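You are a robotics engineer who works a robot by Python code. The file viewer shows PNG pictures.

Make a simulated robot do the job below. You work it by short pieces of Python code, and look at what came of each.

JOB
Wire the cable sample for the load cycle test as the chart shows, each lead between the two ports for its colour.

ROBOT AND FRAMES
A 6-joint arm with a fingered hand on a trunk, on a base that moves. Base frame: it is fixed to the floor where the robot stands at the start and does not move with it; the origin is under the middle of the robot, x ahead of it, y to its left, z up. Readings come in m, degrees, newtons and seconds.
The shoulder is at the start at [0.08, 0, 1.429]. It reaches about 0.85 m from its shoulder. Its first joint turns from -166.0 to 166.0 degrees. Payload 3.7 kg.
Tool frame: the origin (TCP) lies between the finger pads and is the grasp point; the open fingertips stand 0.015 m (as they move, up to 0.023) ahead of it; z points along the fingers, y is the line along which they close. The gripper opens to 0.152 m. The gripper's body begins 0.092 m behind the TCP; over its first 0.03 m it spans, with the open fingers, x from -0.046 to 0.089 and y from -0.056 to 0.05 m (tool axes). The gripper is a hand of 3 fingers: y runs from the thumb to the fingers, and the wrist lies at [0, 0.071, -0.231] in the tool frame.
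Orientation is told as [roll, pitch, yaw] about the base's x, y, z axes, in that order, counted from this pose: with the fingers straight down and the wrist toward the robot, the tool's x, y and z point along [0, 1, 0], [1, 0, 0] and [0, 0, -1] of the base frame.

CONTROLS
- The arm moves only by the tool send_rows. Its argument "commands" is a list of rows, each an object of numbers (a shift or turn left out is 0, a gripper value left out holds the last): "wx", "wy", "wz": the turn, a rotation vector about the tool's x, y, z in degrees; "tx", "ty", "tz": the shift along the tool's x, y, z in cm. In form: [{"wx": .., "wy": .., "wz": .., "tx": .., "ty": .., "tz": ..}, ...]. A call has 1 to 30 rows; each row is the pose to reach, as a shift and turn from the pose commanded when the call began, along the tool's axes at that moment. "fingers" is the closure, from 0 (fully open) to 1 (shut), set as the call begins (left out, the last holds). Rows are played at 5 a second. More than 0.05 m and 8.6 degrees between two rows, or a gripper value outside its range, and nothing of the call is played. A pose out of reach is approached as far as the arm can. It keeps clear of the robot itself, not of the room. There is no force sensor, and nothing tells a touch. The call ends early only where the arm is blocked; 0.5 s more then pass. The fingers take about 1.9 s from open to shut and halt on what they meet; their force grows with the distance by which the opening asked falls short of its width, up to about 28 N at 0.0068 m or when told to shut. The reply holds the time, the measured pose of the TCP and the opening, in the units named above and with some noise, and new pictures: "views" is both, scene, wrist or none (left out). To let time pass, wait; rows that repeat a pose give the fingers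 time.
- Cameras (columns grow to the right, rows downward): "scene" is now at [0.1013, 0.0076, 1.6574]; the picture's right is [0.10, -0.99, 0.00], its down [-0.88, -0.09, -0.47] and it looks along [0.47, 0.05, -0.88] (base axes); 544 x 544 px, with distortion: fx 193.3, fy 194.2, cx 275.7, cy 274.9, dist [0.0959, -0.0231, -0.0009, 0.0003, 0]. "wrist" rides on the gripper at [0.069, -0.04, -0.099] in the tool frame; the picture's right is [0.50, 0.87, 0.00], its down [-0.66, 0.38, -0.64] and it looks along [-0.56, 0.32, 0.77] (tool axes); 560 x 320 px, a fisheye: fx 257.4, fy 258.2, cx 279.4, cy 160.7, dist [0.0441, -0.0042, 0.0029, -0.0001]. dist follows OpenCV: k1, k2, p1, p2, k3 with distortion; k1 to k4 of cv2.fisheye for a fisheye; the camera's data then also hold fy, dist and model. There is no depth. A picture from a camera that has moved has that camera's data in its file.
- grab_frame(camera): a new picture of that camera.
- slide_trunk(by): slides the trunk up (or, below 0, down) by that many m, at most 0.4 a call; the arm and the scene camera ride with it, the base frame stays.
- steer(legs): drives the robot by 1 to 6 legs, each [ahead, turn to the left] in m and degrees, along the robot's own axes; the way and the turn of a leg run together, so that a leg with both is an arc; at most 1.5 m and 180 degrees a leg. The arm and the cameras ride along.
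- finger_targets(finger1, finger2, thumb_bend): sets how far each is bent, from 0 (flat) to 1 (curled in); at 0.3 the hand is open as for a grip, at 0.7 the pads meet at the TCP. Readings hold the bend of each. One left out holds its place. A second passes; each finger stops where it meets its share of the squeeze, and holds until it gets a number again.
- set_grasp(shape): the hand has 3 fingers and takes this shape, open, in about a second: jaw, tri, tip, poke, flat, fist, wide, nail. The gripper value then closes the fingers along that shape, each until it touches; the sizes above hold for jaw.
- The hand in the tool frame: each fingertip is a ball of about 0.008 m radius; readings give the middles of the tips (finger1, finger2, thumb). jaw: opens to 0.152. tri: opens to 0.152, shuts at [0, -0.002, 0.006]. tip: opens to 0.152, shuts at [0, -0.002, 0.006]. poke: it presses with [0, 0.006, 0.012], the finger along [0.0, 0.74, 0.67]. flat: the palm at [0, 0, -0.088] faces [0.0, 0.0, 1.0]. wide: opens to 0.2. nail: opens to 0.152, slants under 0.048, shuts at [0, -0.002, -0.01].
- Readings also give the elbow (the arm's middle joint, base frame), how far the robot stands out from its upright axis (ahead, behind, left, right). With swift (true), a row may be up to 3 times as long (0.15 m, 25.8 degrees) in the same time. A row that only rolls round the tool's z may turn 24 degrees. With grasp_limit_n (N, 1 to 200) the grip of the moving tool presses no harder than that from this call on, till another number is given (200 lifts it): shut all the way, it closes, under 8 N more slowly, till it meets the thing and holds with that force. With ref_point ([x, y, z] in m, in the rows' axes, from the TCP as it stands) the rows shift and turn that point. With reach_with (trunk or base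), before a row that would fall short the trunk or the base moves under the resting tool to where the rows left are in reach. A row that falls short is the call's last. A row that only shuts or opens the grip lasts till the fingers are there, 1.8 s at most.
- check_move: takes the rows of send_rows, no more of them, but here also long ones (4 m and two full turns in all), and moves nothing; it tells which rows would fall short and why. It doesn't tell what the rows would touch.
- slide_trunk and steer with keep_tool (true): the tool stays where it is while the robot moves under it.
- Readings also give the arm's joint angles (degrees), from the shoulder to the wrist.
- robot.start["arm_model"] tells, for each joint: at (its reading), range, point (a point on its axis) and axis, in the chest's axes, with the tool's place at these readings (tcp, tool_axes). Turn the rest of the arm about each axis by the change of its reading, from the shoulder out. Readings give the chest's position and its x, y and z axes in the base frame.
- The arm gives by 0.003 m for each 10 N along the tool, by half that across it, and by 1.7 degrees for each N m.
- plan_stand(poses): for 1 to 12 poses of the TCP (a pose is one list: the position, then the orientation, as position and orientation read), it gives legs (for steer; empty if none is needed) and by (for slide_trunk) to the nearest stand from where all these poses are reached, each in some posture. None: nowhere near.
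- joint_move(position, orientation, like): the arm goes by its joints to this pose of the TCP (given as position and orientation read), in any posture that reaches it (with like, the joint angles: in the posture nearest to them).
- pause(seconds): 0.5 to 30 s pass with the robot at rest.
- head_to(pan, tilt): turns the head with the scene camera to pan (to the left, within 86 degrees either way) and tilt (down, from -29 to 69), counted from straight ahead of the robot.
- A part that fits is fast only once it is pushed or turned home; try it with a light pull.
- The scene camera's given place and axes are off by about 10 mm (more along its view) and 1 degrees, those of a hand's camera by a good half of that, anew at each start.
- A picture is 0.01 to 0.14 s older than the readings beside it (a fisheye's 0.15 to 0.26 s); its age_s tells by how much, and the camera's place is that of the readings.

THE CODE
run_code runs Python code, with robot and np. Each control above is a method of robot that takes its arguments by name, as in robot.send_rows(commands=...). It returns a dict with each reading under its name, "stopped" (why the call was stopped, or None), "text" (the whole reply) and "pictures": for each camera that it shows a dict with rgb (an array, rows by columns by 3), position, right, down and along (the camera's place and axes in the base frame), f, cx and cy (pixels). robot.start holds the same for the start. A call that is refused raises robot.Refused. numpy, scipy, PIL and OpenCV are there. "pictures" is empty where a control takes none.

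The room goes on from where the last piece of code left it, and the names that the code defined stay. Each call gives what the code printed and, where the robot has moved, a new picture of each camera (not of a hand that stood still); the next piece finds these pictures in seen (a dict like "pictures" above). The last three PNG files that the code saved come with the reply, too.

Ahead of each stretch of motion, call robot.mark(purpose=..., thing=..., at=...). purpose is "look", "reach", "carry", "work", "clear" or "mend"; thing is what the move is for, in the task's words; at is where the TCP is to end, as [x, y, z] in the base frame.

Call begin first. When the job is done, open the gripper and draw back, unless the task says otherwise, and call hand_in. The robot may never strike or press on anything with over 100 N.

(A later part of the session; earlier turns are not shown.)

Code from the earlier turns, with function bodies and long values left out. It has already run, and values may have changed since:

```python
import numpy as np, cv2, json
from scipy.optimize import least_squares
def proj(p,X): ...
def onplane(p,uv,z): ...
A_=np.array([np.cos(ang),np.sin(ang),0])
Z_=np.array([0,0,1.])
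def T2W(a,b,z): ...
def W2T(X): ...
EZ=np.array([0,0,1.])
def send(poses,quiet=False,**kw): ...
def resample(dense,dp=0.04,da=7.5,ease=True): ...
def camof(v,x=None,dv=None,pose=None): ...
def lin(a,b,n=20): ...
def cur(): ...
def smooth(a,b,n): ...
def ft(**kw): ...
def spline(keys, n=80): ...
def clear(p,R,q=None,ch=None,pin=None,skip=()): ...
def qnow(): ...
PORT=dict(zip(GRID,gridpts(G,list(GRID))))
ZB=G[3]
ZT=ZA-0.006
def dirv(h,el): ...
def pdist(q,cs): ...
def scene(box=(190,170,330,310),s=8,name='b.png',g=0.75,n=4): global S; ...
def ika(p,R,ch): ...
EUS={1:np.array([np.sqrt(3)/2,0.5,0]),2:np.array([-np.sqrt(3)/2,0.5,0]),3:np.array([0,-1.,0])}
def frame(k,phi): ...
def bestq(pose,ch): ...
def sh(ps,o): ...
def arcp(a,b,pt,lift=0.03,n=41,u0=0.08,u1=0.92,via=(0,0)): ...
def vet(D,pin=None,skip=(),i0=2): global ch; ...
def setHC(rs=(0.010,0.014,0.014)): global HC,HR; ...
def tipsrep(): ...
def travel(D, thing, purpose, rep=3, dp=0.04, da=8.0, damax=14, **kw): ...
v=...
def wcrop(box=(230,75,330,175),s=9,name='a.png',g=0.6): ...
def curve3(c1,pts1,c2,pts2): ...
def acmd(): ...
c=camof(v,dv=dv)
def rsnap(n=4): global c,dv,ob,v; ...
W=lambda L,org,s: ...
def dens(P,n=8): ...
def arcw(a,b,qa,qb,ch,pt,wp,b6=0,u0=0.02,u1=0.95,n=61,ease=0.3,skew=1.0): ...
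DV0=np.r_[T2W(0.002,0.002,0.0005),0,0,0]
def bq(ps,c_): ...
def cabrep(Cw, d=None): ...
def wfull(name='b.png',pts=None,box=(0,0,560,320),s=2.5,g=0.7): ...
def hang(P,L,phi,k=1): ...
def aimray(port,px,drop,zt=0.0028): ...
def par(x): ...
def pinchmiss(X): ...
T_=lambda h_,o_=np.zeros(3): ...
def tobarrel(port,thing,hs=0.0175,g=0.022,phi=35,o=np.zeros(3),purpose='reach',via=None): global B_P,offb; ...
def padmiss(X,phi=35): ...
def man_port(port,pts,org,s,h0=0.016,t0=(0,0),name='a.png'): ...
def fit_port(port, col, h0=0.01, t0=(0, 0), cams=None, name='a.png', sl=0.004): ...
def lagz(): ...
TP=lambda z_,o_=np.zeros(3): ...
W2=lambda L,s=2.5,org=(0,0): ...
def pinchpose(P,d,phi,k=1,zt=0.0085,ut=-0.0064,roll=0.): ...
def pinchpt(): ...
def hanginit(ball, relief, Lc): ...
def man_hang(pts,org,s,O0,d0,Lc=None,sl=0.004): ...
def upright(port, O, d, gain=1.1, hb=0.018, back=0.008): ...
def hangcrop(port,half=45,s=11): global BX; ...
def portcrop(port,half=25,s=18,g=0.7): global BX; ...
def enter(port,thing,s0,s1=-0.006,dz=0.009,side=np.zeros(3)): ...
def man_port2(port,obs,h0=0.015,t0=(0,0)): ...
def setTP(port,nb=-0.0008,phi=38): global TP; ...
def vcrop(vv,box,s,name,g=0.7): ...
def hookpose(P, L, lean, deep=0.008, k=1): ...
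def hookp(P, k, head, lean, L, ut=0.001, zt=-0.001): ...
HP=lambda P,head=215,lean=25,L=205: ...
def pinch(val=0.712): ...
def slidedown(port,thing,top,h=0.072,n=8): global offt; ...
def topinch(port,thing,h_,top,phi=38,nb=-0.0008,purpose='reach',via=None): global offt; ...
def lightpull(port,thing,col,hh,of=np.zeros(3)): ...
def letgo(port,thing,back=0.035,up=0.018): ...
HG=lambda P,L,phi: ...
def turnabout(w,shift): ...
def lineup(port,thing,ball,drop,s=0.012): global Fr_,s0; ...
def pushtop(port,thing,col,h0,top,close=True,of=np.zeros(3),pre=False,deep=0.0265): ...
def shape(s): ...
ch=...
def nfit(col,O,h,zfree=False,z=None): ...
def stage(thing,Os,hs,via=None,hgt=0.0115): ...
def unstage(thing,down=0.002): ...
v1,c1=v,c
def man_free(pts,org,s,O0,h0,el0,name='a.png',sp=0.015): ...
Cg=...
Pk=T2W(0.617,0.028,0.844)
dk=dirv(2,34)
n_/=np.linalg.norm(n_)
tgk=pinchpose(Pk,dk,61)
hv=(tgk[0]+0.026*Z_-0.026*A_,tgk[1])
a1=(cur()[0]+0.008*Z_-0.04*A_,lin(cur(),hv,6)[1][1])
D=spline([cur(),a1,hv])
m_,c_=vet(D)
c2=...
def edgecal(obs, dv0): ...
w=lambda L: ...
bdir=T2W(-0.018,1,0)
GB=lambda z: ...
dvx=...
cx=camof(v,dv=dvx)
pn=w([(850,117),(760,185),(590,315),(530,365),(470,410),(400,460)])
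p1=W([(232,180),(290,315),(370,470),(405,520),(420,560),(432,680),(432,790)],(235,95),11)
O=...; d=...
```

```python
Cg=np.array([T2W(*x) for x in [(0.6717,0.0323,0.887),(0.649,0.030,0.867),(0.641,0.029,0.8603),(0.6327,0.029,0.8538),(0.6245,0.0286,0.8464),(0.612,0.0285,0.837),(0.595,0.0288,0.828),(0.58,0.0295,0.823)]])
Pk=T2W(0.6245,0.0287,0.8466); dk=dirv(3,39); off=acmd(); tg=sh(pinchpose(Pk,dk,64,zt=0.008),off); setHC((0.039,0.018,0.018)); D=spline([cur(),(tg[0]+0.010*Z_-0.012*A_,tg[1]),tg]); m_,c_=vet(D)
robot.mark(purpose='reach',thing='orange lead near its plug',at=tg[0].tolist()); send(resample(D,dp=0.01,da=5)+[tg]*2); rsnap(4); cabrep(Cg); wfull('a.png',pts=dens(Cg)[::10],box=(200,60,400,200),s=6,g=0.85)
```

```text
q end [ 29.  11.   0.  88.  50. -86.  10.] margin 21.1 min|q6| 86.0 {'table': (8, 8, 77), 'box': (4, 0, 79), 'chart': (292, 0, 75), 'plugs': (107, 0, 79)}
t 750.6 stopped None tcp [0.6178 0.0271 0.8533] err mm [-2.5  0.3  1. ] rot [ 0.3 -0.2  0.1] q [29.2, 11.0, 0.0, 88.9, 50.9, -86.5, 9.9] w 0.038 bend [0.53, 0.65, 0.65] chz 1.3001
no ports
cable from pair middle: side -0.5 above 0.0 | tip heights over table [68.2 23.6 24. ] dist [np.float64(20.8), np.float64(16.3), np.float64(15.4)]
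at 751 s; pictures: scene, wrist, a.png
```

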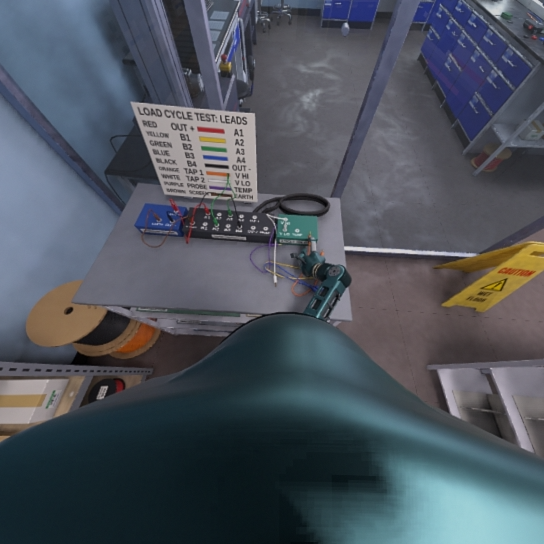

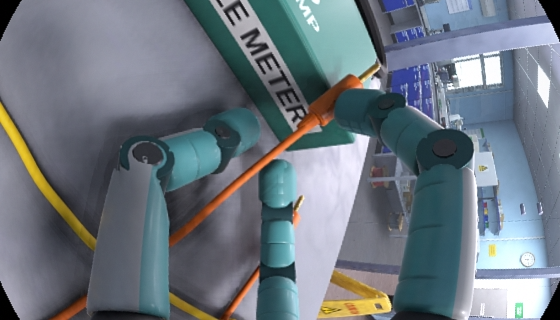

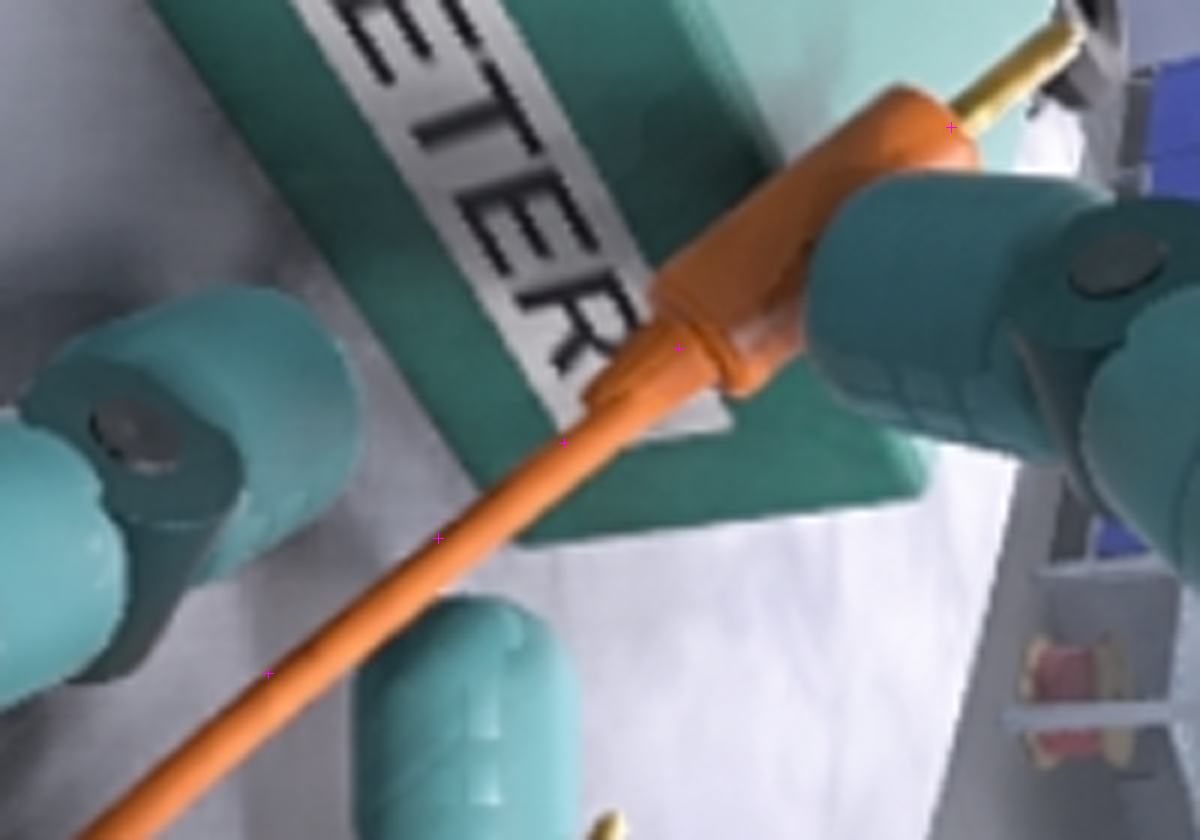

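```python
pn=W2([(1070,35),(940,125),(700,340),(610,415),(520,497),(440,565),(360,635),(280,700),(200,760)],6,(200,60)); p2_=w([(850,117),(760,185),(590,315),(530,365),(470,410),(400,460),(300,540)])
cc=curve3(c,pn,c2,p2_); print(cc.round(4)); cabrep(np.array([T2W(*x[:3]) for x in cc[:7]])); cc1=curve3(c,pn,c1,p1); print(cc1.round(4)); cabrep(np.array([T2W(*x[:3]) for x in cc1[:8]]))
```

```text
[[0.6794 0.035  0.8986 0.1195]
 [0.6789 0.0293 0.8835 0.0384]
 [0.6431 0.0326 0.8701 0.0549]
 [0.637  0.0309 0.8627 0.0148]
 [0.6249 0.033  0.8602 0.0973]
 [0.6154 0.0351 0.8583 0.0013]
 [0.6081 0.0354 0.8547 0.1475]
 [0.6021 0.0353 0.8503 0.0126]
 [0.5892 0.0435 0.8578 9.4202]]
cable from pair middle: side -6.7 above 15.3 | tip heights over table [68.2 23.6 24. ] dist [np.float64(17.7), np.float64(26.7), np.float64(17.3)]
[[0.6846 0.0327 0.8973 0.7411]
 [0.6722 0.0325 0.8859 0.188 ]
 [0.6475 0.0299 0.8673 0.0154]
 [0.6397 0.0291 0.8607 0.0414]
 [0.6312 0.0283 0.8545 0.5916]
 [0.6246 0.0273 0.8486 0.304 ]
 [0.6166 0.0276 0.8443 0.0565]
 [0.6097 0.0275 0.8392 0.4373]
 [0.6028 0.028  0.8345 0.1518]]
cable from pair middle: side 0.5 above 2.6 | tip heights over table [68.2 23.6 24. ] dist [np.float64(20.2), np.float64(15.5), np.float64(16.5)]
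at 751 s; pictures: none, as the robot has not moved
```

```python
n_=Z_-dk*dk[2]; n_/=np.linalg.norm(n_); tg=(cur()[0]+0.0032*n_,cur()[1]); send([tg,tg],quiet=True); ft(finger2=0.682,thumb_bend=0.68); tipsrep(); rsnap(3); cabrep(np.array([T2W(*x[:3]) for x in cc1[:9]])); wcrop(g=0.9)
```

```text
t 752.3 stopped None tcp [0.6175 0.0276 0.8562] err mm [-0.8  0.9  1.4] rot [ 0.3 -0.1  0.1] q [29.3, 10.9, 0.0, 89.6, 50.9, -87.1, 10.3] w 0.0318 bend [0.54, 0.68, 0.68] chz 1.3001
tips r,z [(0.039, 0.0066), (0.0114, 0.0058), (0.0121, 0.0063)]
tips [[33.9, 19.2, 6.6], [-10.0, 5.4, 5.8], [0.6, -12.1, 6.3]] gap 20.5
too few ring points
cable from pair middle: side 1.4 above -3.5 | tip heights over table [71.  30.5 30.8] dist [np.float64(23.3), np.float64(9.5), np.float64(12.1)]
at 752 s; pictures: scene, wrist, a.png
```

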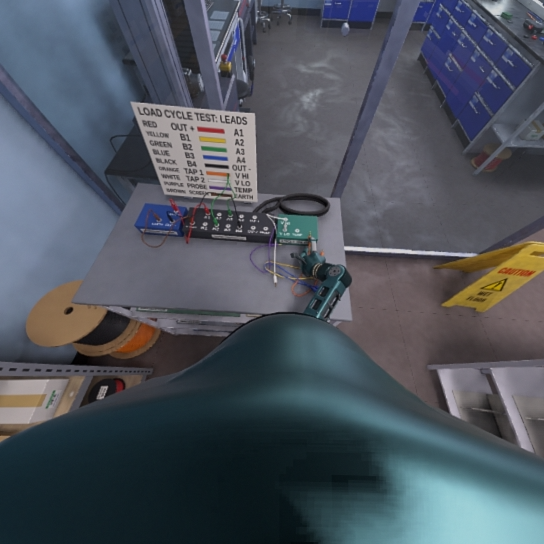

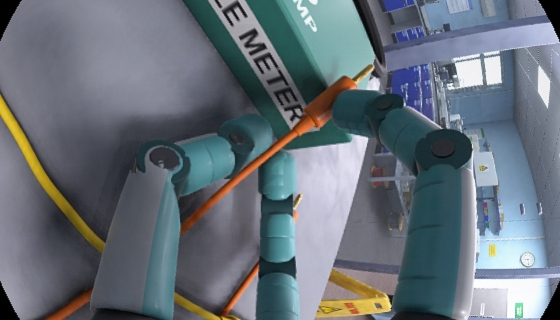

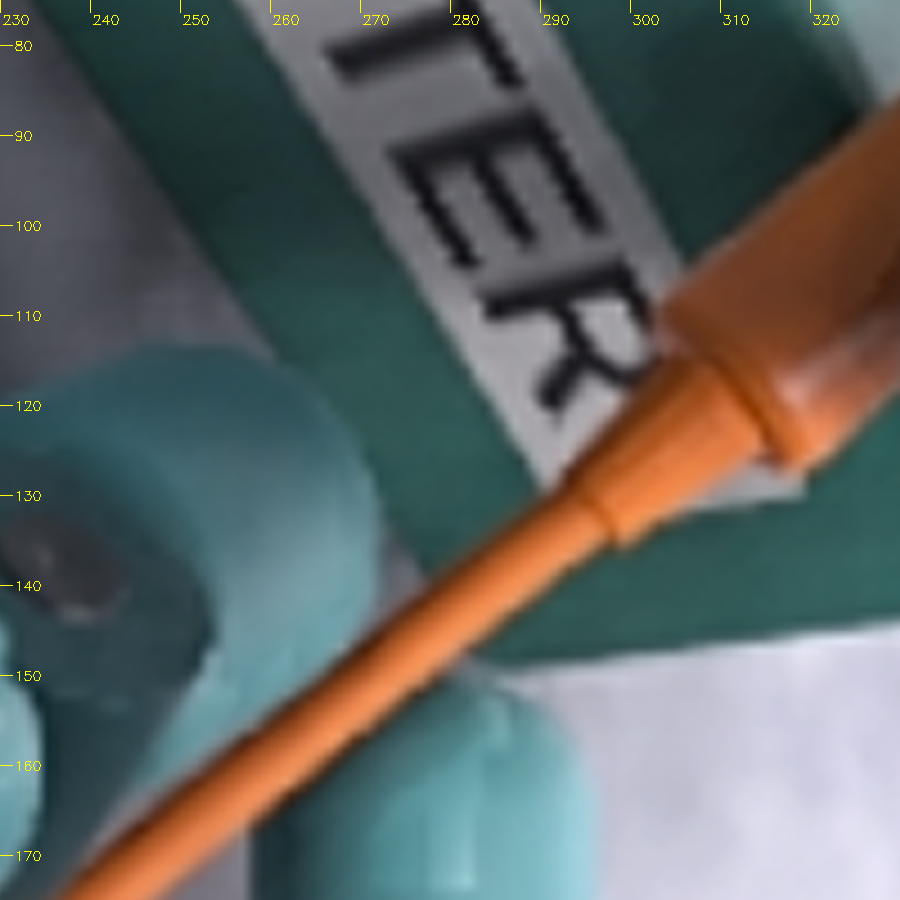

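```python
pinch(); rsnap(3); wcrop((230,50,390,180),7,g=0.8)
```

```text
t 753.2 stopped None tcp [0.6174 0.0276 0.8562] err mm [-0.9  0.9  1.4] rot [ 0.3 -0.1  0.1] q [29.3, 10.9, 0.0, 89.6, 50.9, -87.1, 10.3] w 0.03 bend [0.54, 0.69, 0.7] chz 1.3001
tips r,z [(0.039, 0.0066), (0.0094, 0.006), (0.0089, 0.0069)]
tips [[33.9, 19.2, 6.6], [-7.6, 5.6, 6.0], [0.2, -8.9, 6.9]] gap 16.5
too few ring points
at 753 s; pictures: scene, wrist, a.png
```

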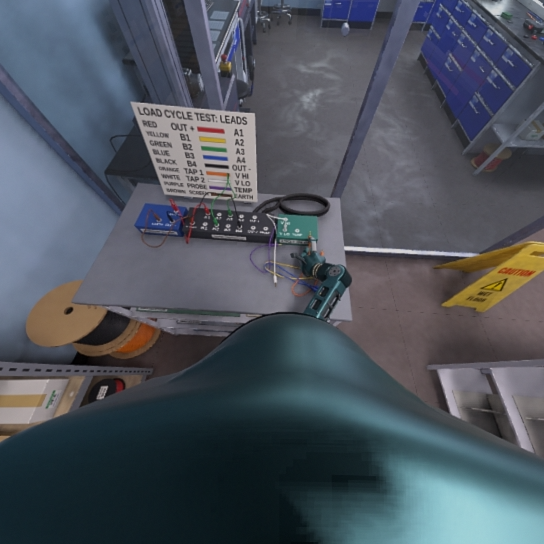

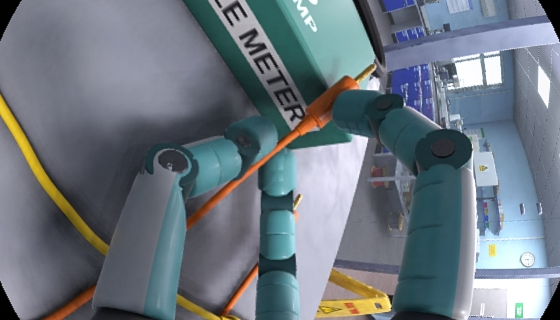

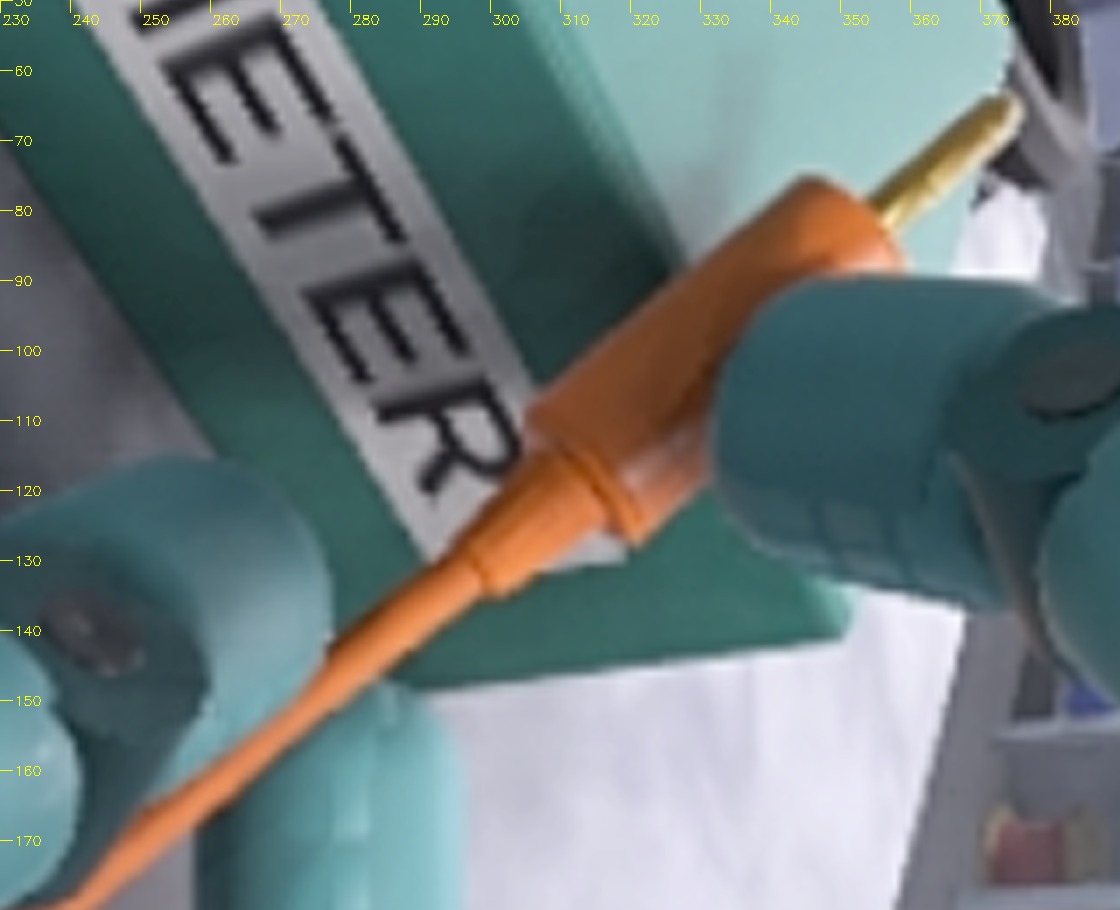

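```python
hg=hang(PORT['TAP1']+0.108*Z_-0.006*A_,192,54); qa=qnow(); qs=ika(*hg,ch); print(qa.round(),[q.round() for q in qs]); qb=qs[0]
D=arcw(cur(),hg,qa,qb,ch,0.008*EZ,[(0.612,0.04,0.91),(0.60,0.12,0.975),(0.625,0.245,1.0),(0.70,0.282,0.995)],u0=0.08,u1=0.8); m_,c_=vet(D,pin=0.008*EZ+0.078*(frame(1,60)[:,2]))
print([ (W2T(p).round(2).tolist(),W2T(R@EUS[1]).round(1).tolist()) for p,R in D[::10]])
```

```text
[ 29.  11.   0.  90.  51. -87.  10.] [array([-21.,  29.,   0.,  85., -55., -55., -84.]), array([-21.,  29.,   0.,  85., 125.,  55.,  96.])]
q end [-21.  29.   0.  85. -55. -55. -84.] margin 14.1 min|q6| 55.0 {'table': (25, 14, 2), 'box': (21, 6, 2), 'chart': (52, 12, 60), 'plugs': (49, 24, 53)}
[([0.62, 0.03, 0.85], [0.4, 0.0, 0.9]), ([0.6, 0.04, 0.92], [0.3, 0.3, 0.9]), ([0.59, 0.1, 0.97], [0.0, 0.8, 0.5]), ([0.59, 0.17, 0.99], [-0.4, 0.9, -0.2]), ([0.62, 0.24, 1.0], [-0.6, 0.3, -0.7]), ([0.68, 0.28, 1.0], [-0.6, -0.1, -0.8]), ([0.75, 0.28, 0.99], [-0.6, -0.1, -0.8])]
at 753 s; pictures: none, as the robot has not moved
```

```python
travel(D,'orange plug to TAP 1','carry',rep=4,dp=0.025,da=8); tipsrep(); rsnap(4); wfull('b.png',pts=[PORT['TAP1']],g=0.7); hangcrop('TAP1'); scene((220,190,330,300),9,'c.png')
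```

```text
t 759.1 stopped None tcp [0.7442 0.2769 0.9866] err mm [-3.4 -0.5  1.5] rot [ 0.3 -0.4  0.1] q [-21.5, 28.2, 0.0, 86.3, -55.3, -55.1, -84.4] w 0.03 bend [0.54, 0.69, 0.7] chz 1.3001
tips [[33.9, 19.2, 6.6], [-8.0, 4.9, 6.7], [0.2, -8.9, 6.9]] gap 16.1
rings {'B4': 23, 'TAP2': 36, 'A1': 20, 'A2': 33, 'A4': 6, 'TAP1': 36} dv [-1.  -1.2 -0.5] [ 0.36 -0.01  0.37] med 0.11 actual-cmd [-4.2 -0.9  2. ]
(np.int64(312), np.int64(14))
at 759 s; pictures: scene, wrist, b.png, a.png, c.png
```

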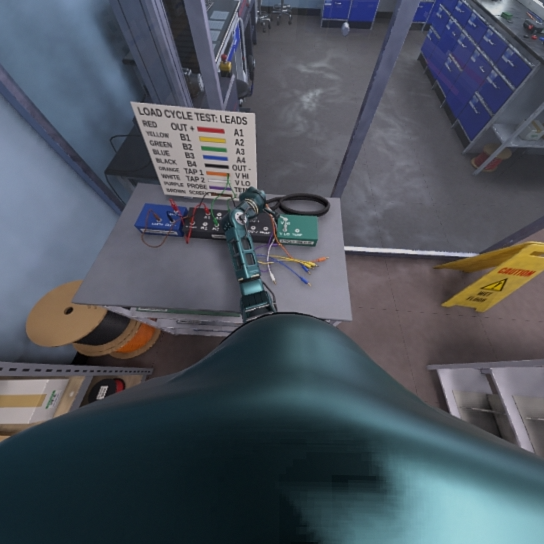

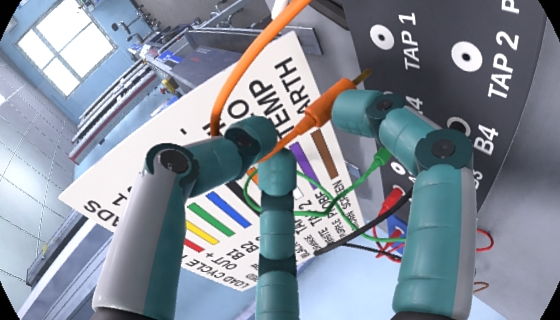

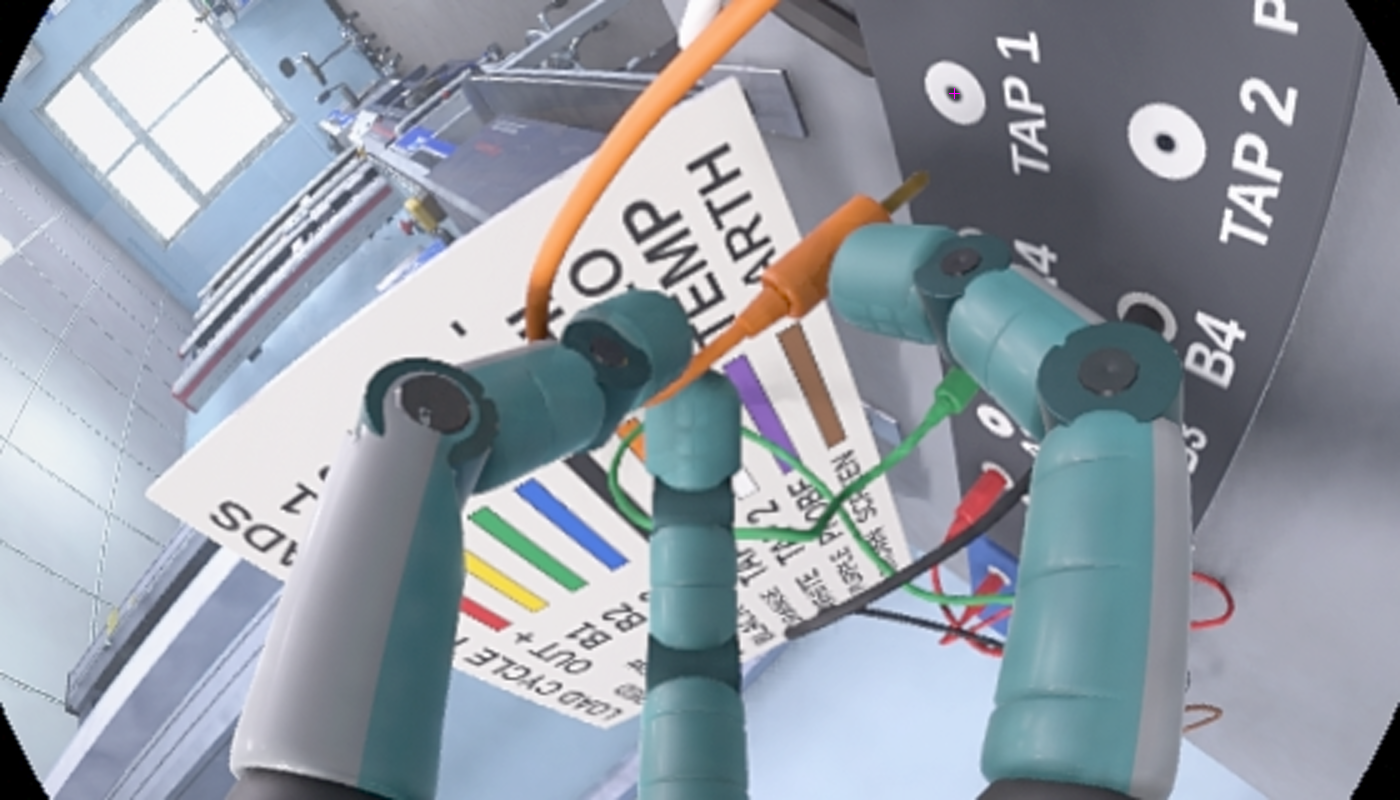

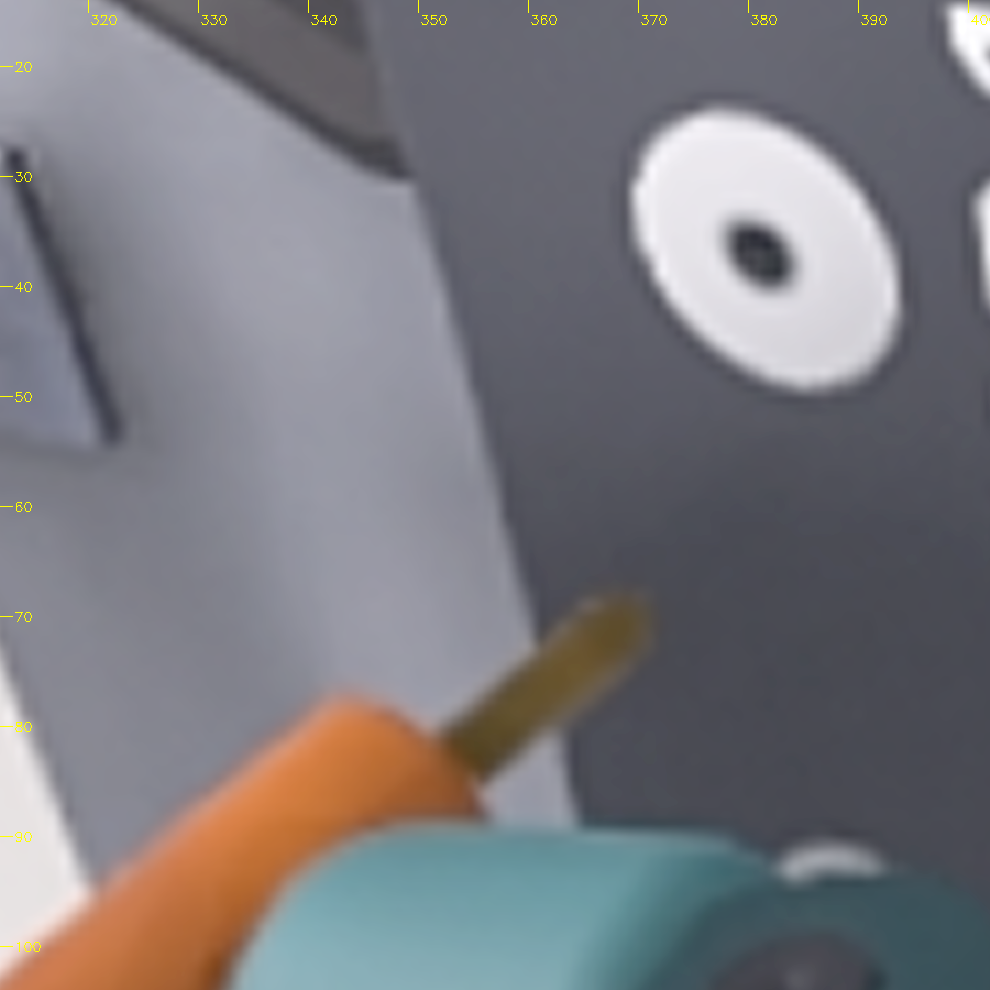

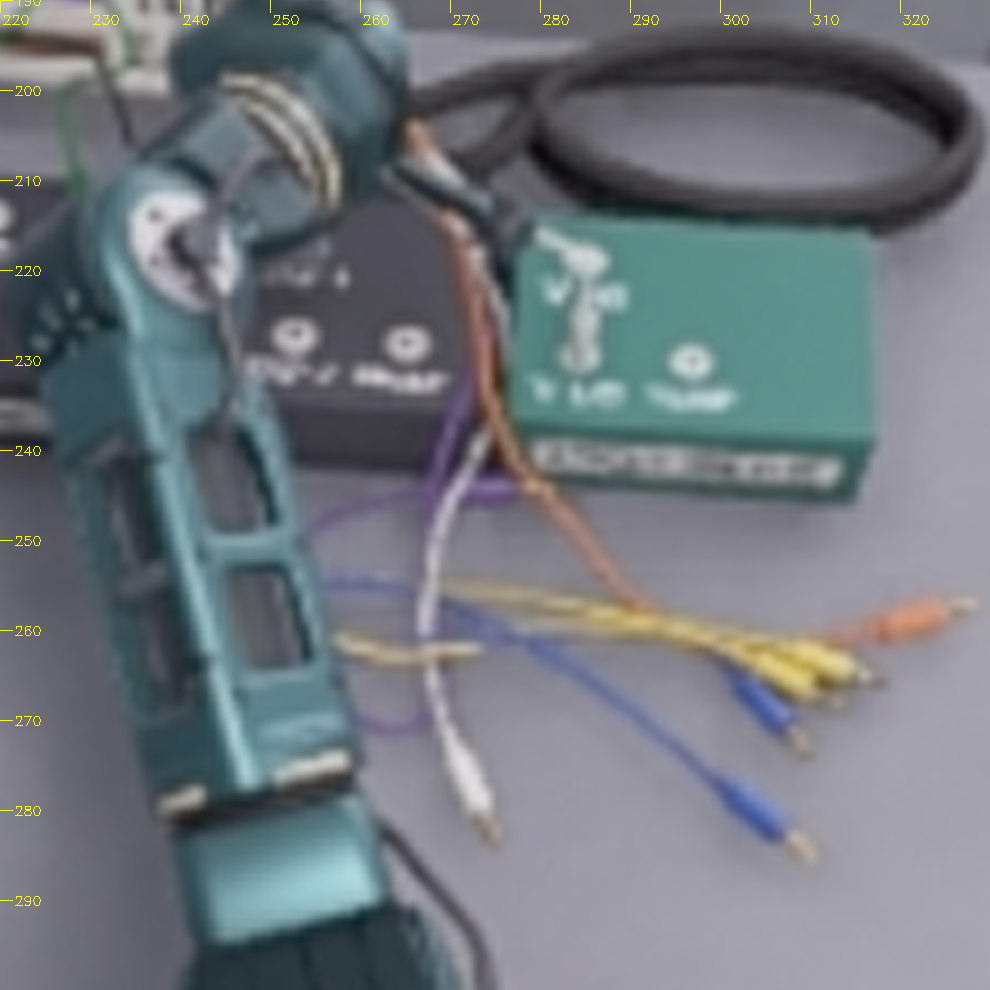

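```python
BX=(285,55); wcrop((285,55,380,145),10,'b.png',0.7)
ball=W([(618,622)],(312,14),11)[0]; rel=(297.8,130.6); O,d=hanginit(ball,rel,0.060); print(np.degrees(W2T(d)[:2]))
```

```text
len 55.5 (54.3)
[-10.0851  -5.238 ]
at 759 s; pictures: b.png
```

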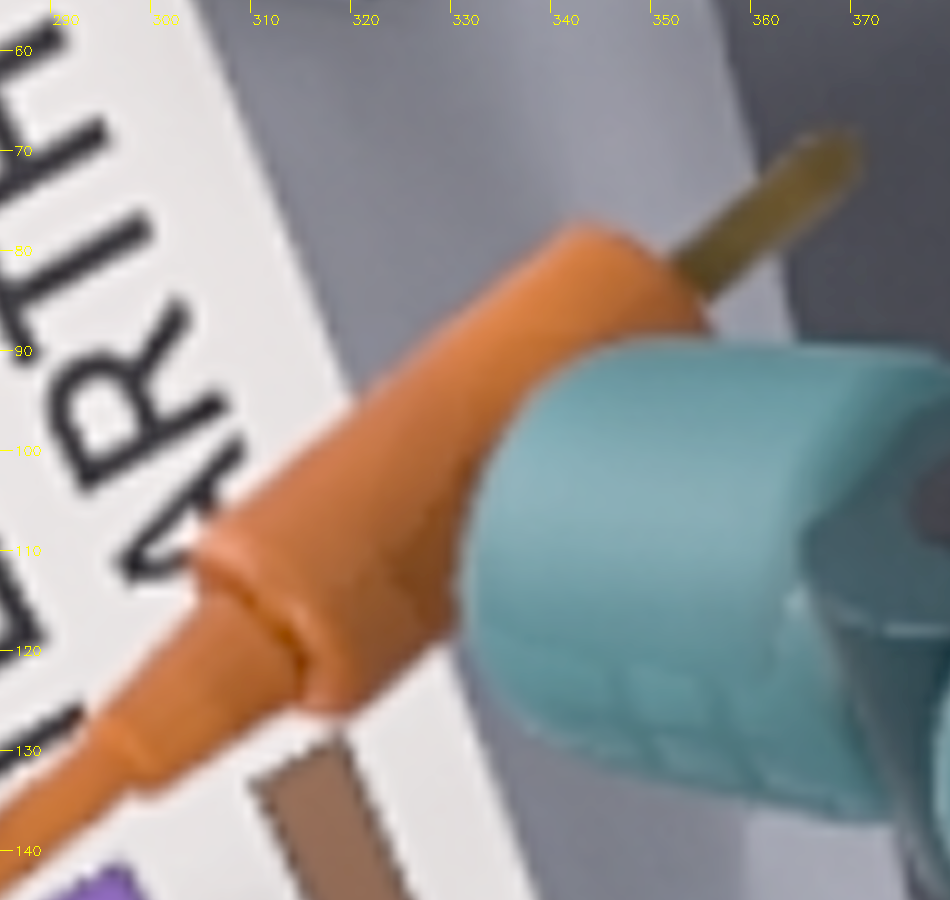

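```python
O,d=man_hang({'side':[(250,492),(350,405),(450,320),(540,243),(370,695),(430,648)],'front':[(590,220),(650,248),(705,310)],'back':[(193,565),(215,535),(270,570),(325,650),(335,712)],'pin':[(700,238),(760,180),(750,268),(810,218)],'apex':[(835,128),(862,155)],'rel':[(92,725),(125,745),(145,795)]},BX,10,O,d,0.060,sl=0.006)
```

```text
manfit [-4.6 -1.6  3.2  6.   7.6] sd [0.5 0.2 0.3 1.  0.9] rms 0.54
O [0.7447 0.2762 0.9297] from pinch [-0.0091 -0.0024 -0.0567] 0.0575 tilt [-6.8 -1. ]
at 759 s; pictures: a.png
```

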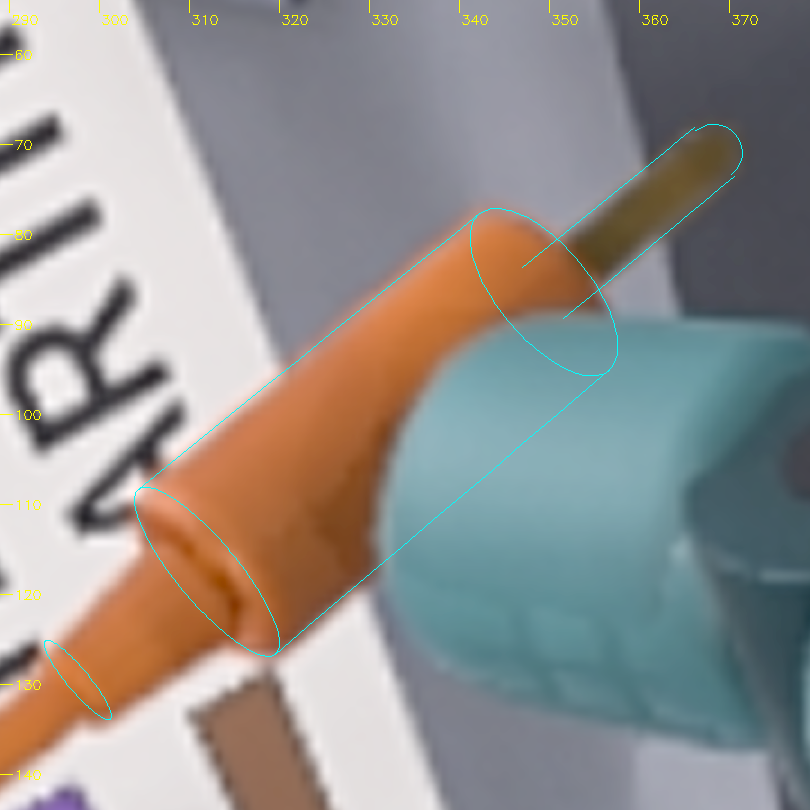

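```python
d2=T2W(np.radians(-8),np.radians(-2),-1); d2/=np.linalg.norm(d2); tg=upright('TAP1',O,d2,gain=1.0,hb=0.013,back=0.011); setHC((0.039,0.01,0.01)); vet(lin(cur(),tg,10))
robot.mark(purpose='carry',thing='orange plug to TAP 1',at=tg[0].tolist()); send(smooth(cur(),tg,6)+[tg]*3); rsnap(4); portcrop('TAP1',35,13)
```

```text
q end [-21.  24.   0.  81. -69. -46. -65.] margin 60.2 min|q6| 46.0 {'table': (78, 2, 9), 'box': (25, 2, 9), 'chart': (55, 12, 2), 'plugs': (57, 19, 9)}
t 761.0 stopped None tcp [0.7432 0.2716 0.959 ] err mm [-3.2  1.6  2.2] rot [0.  0.1 0.3] q [-20.8, 23.5, 0.0, 81.9, -67.8, -46.0, -66.1] w 0.03 bend [0.54, 0.69, 0.7] chz 1.3001
rings {'TAP2': 36, 'PROBE': 15, 'A1': 20, 'A2': 36, 'A3': 22, 'TAP1': 33} dv [ 0.6 -1.  -1.6] [ 0.2  -0.14  0.32] med 0.12 actual-cmd [-3.6 -0.2  2. ]
(332, 37) port px [374.8  65.2]
at 761 s; pictures: scene, wrist, a.png
```

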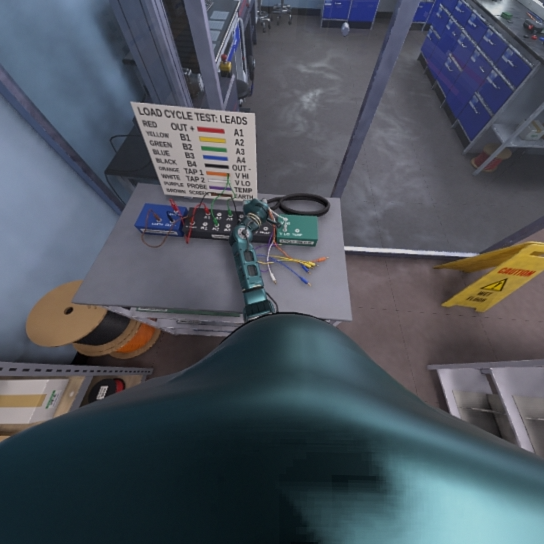

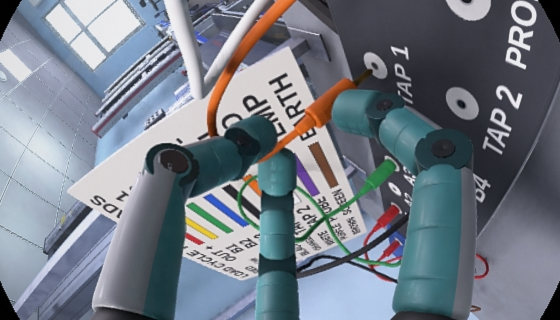

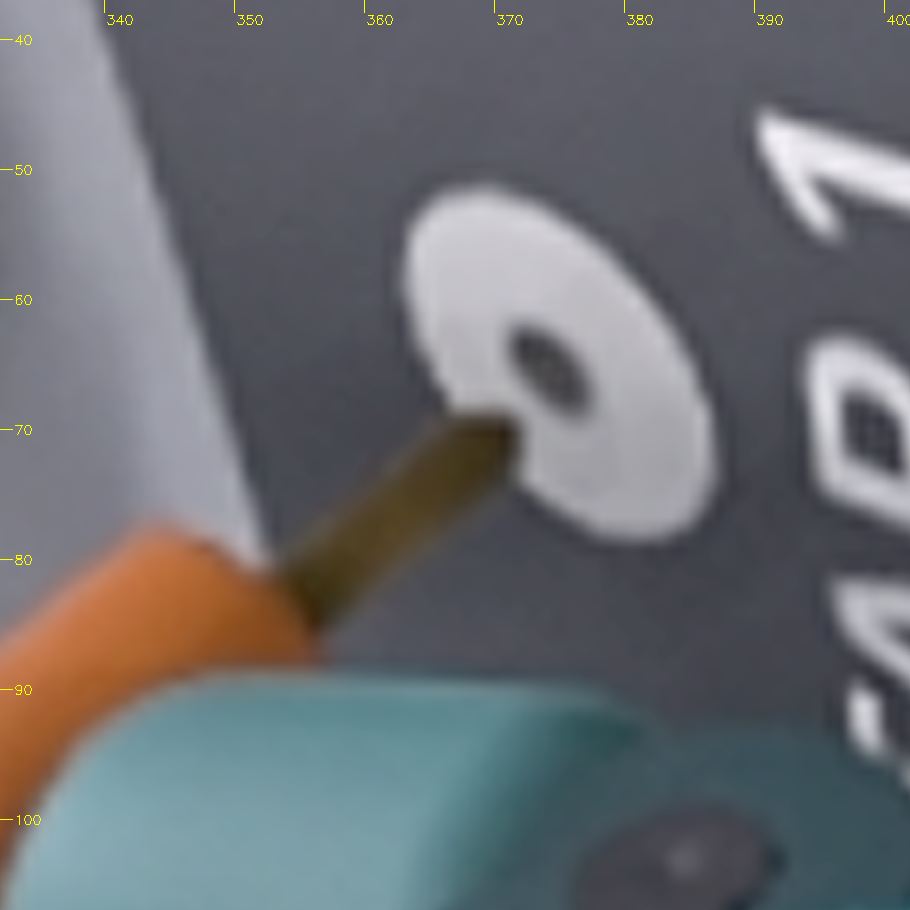

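```python
ball=W([(478,448)],BX,13)[0]; Fr_,s0=aimray('TAP1',ball,0.075,zt=0.002); enter('TAP1','orange plug',s0,s1=-0.003,dz=0.006)
```

```text
ball rel port [-1.6 -0.7  7.5] off the line [-1.  -1.8 -3.2] ray [ 0.61  0.6  -0.52] s0 4.2
t 763.0 stopped None tcp [0.7447 0.2715 0.95  ] err mm [-4.3 -0.2  5.6] rot [ 0.2 -0.2  0.2] q [-20.9, 23.6, 0.0, 79.1, -70.6, -45.0, -62.1] w 0.03 bend [0.54, 0.69, 0.7] chz 1.3001
rings {'TAP2': 30, 'PROBE': 18, 'A1': 18, 'A2': 35, 'A3': 27, 'TAP1': 32} dv [ 1.2 -0.2 -1.2] [ 0.19 -0.02  0.28] med 0.16 actual-cmd [-4.2 -0.4  4.4]
(318, 40) port px [366.9  72.9]
at 763 s; pictures: scene, wrist, a.png
```

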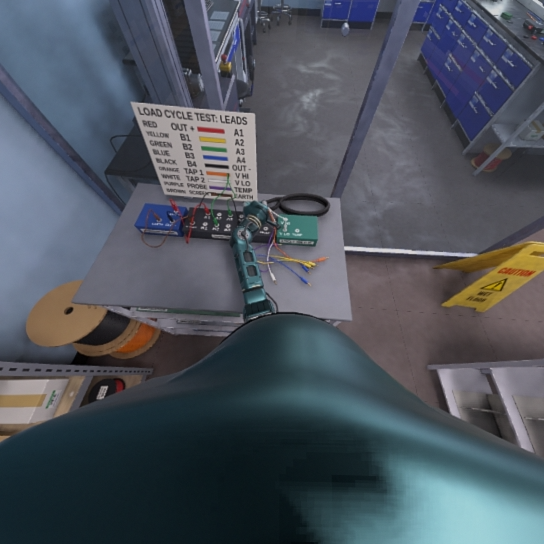

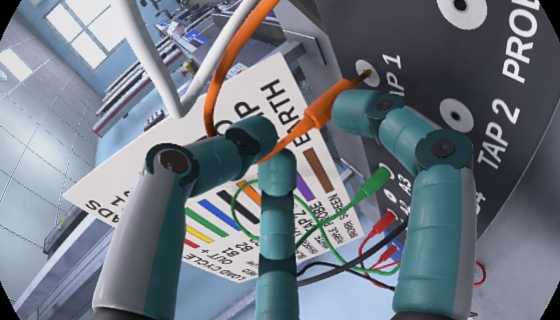

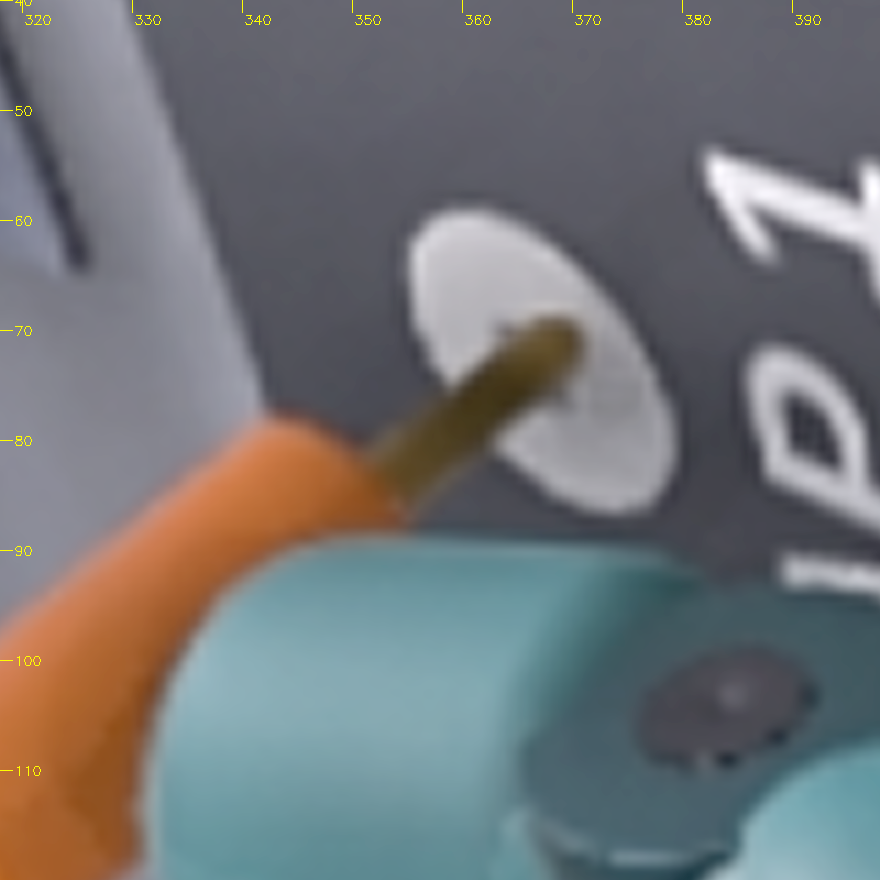

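```python
ball=W([(553,347)],BX,11)[0]; X=onplane(c,np.array([ball]),ZB+0.0019)[0]; print(W2T(X-PORT['TAP1'])*1000, W2T(pinchpt()-PORT['TAP1'])*1000, PORT['TAP1'][2]); portcrop('TAP1',18,25,0.6)
```

```text
[-3.8141 -3.8474  1.9   ] [-4.0374 -4.9536 76.43  ] 0.8730158847302588
(340, 62) port px [366.9  72.9]
at 763 s; pictures: a.png
```

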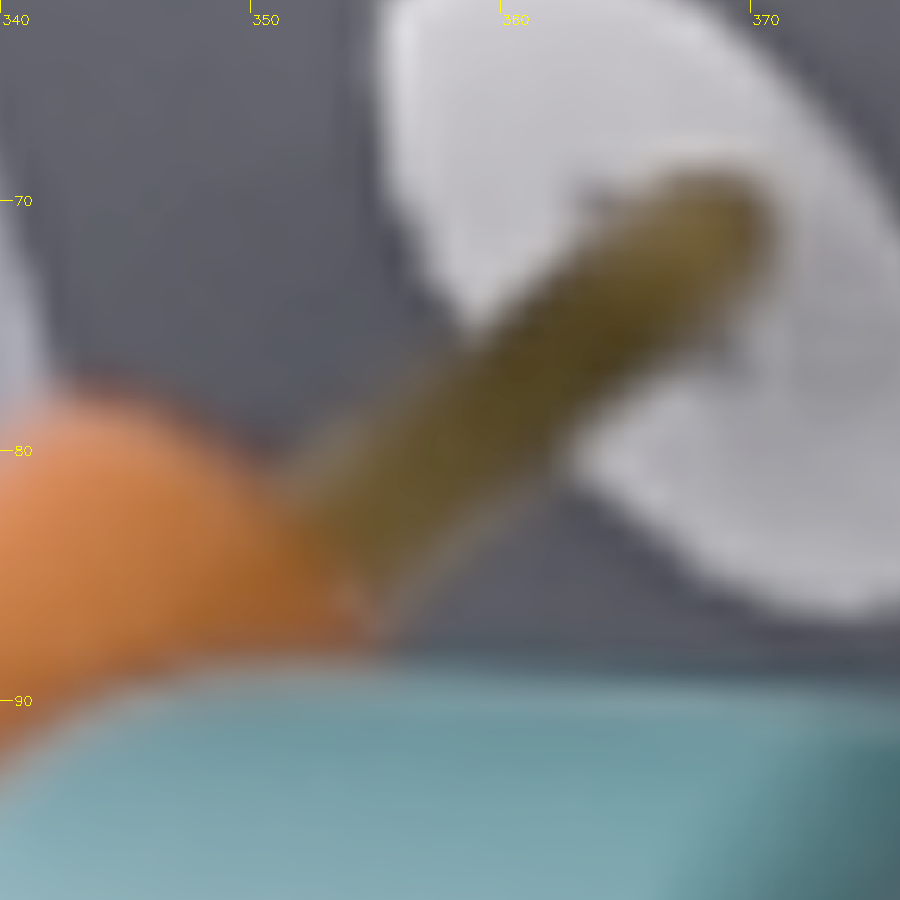

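```python
robot.mark(purpose='mend',thing='orange plug into TAP 1',at=cur()[0].tolist()); p0,R0_=cur(); a0=(p0+0.0052*Z_,R0_); a1=(a0[0]+T2W(0.0036,0.0038,0),R0_)
send([a0,a0,a1,a1,a1]); rsnap(4); portcrop('TAP1',18,25,0.6); print(W2T(pinchpt()-PORT['TAP1'])*1000)
```

```text
t 764.1 stopped None tcp [0.7496 0.2761 0.9512] err mm [-3.   0.5  1.6] rot [ 0.1 -0.   0.3] q [-21.2, 24.6, 0.0, 78.3, -70.4, -45.4, -62.4] w 0.03 bend [0.54, 0.69, 0.7] chz 1.3001
rings {'TAP2': 36, 'PROBE': 14, 'A1': 18, 'A2': 35, 'A3': 27, 'TAP1': 34} dv [-1.6 -0.5 -1.3] [ 0.23 -0.05  0.25] med 0.17 actual-cmd [-4.  -0.7  1.9]
(346, 57) port px [373.2  67.7]
[-0.2596 -1.4742 79.1396]
at 764 s; pictures: scene, wrist, a.png
```

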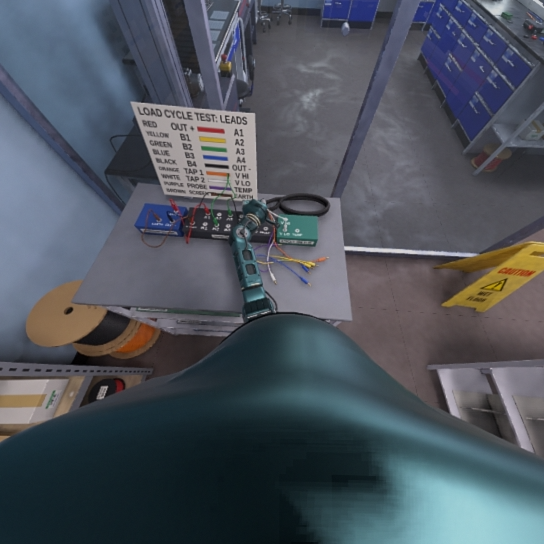

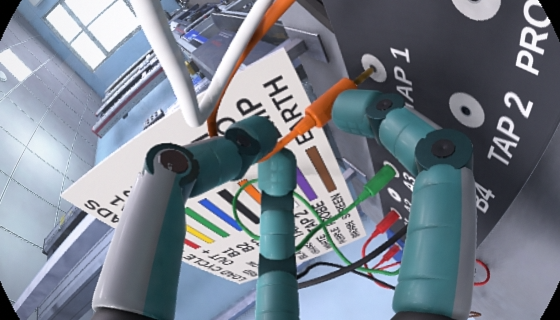

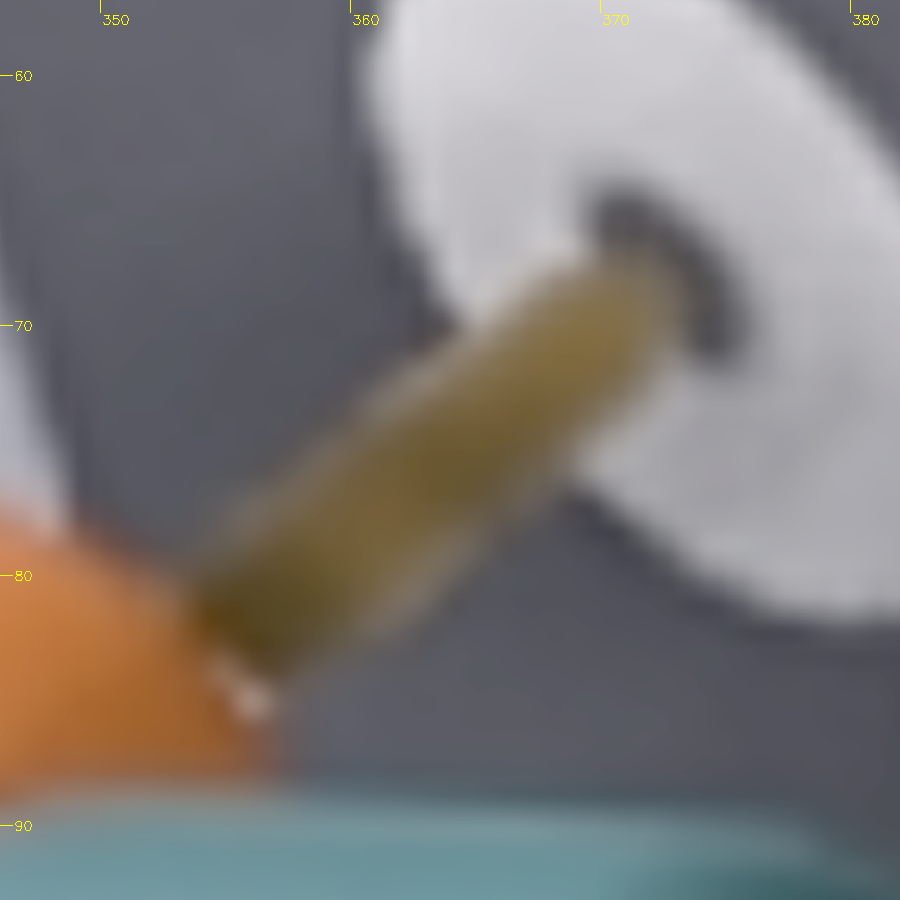

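```python
ball=W([(600,325)],BX,25)[0]
for z in (0.002,0.003,0.0046): print(z,(W2T(onplane(c,np.array([ball]),ZB+z)[0]-PORT['TAP1'])*1000).round(1))
```

```text
0.002 [1.  0.7 2. ]
0.003 [-0.1 -0.4  3. ]
0.0046 [-2.  -2.2  4.6]
at 764 s; pictures: none, as the robot has not moved
```

```python
p0,R0_=cur(); robot.mark(purpose='work',thing='orange plug into TAP 1',at=(p0-0.012*Z_).tolist())
send([(p0-z*Z_,R0_) for z in (0.0015,0.003,0.005,0.007,0.009,0.011,0.012,0.012,0.012)]); tipsrep(); rsnap(4); BX=(255,60); wcrop((255,60,385,170),8,'a.png',0.7); print(W2T(pinchpt()-PORT['TAP1'])*1000)
```

```text
t 766.0 stopped None tcp [0.7478 0.2761 0.9429] err mm [-4.8  0.5  5.3] rot [ 0.2 -0.3  0.3] q [-21.3, 24.4, 0.0, 76.4, -72.6, -44.6, -59.3] w 0.03 bend [0.54, 0.69, 0.7] chz 1.3001
tips [[33.9, 19.2, 6.6], [-8.0, 4.9, 6.7], [0.2, -8.9, 6.9]] gap 16.1
rings {'TAP2': 26, 'PROBE': 18, 'A1': 19, 'A2': 36, 'A3': 26, 'A4': 13, 'TAP1': 27} dv [-0.4 -1.1 -0.7] [ 0.32 -0.05  0.34] med 0.21 actual-cmd [-4.9 -0.3  4.6]
[-1.1866 -1.0268 69.8344]
at 766 s; pictures: scene, wrist, a.png
```

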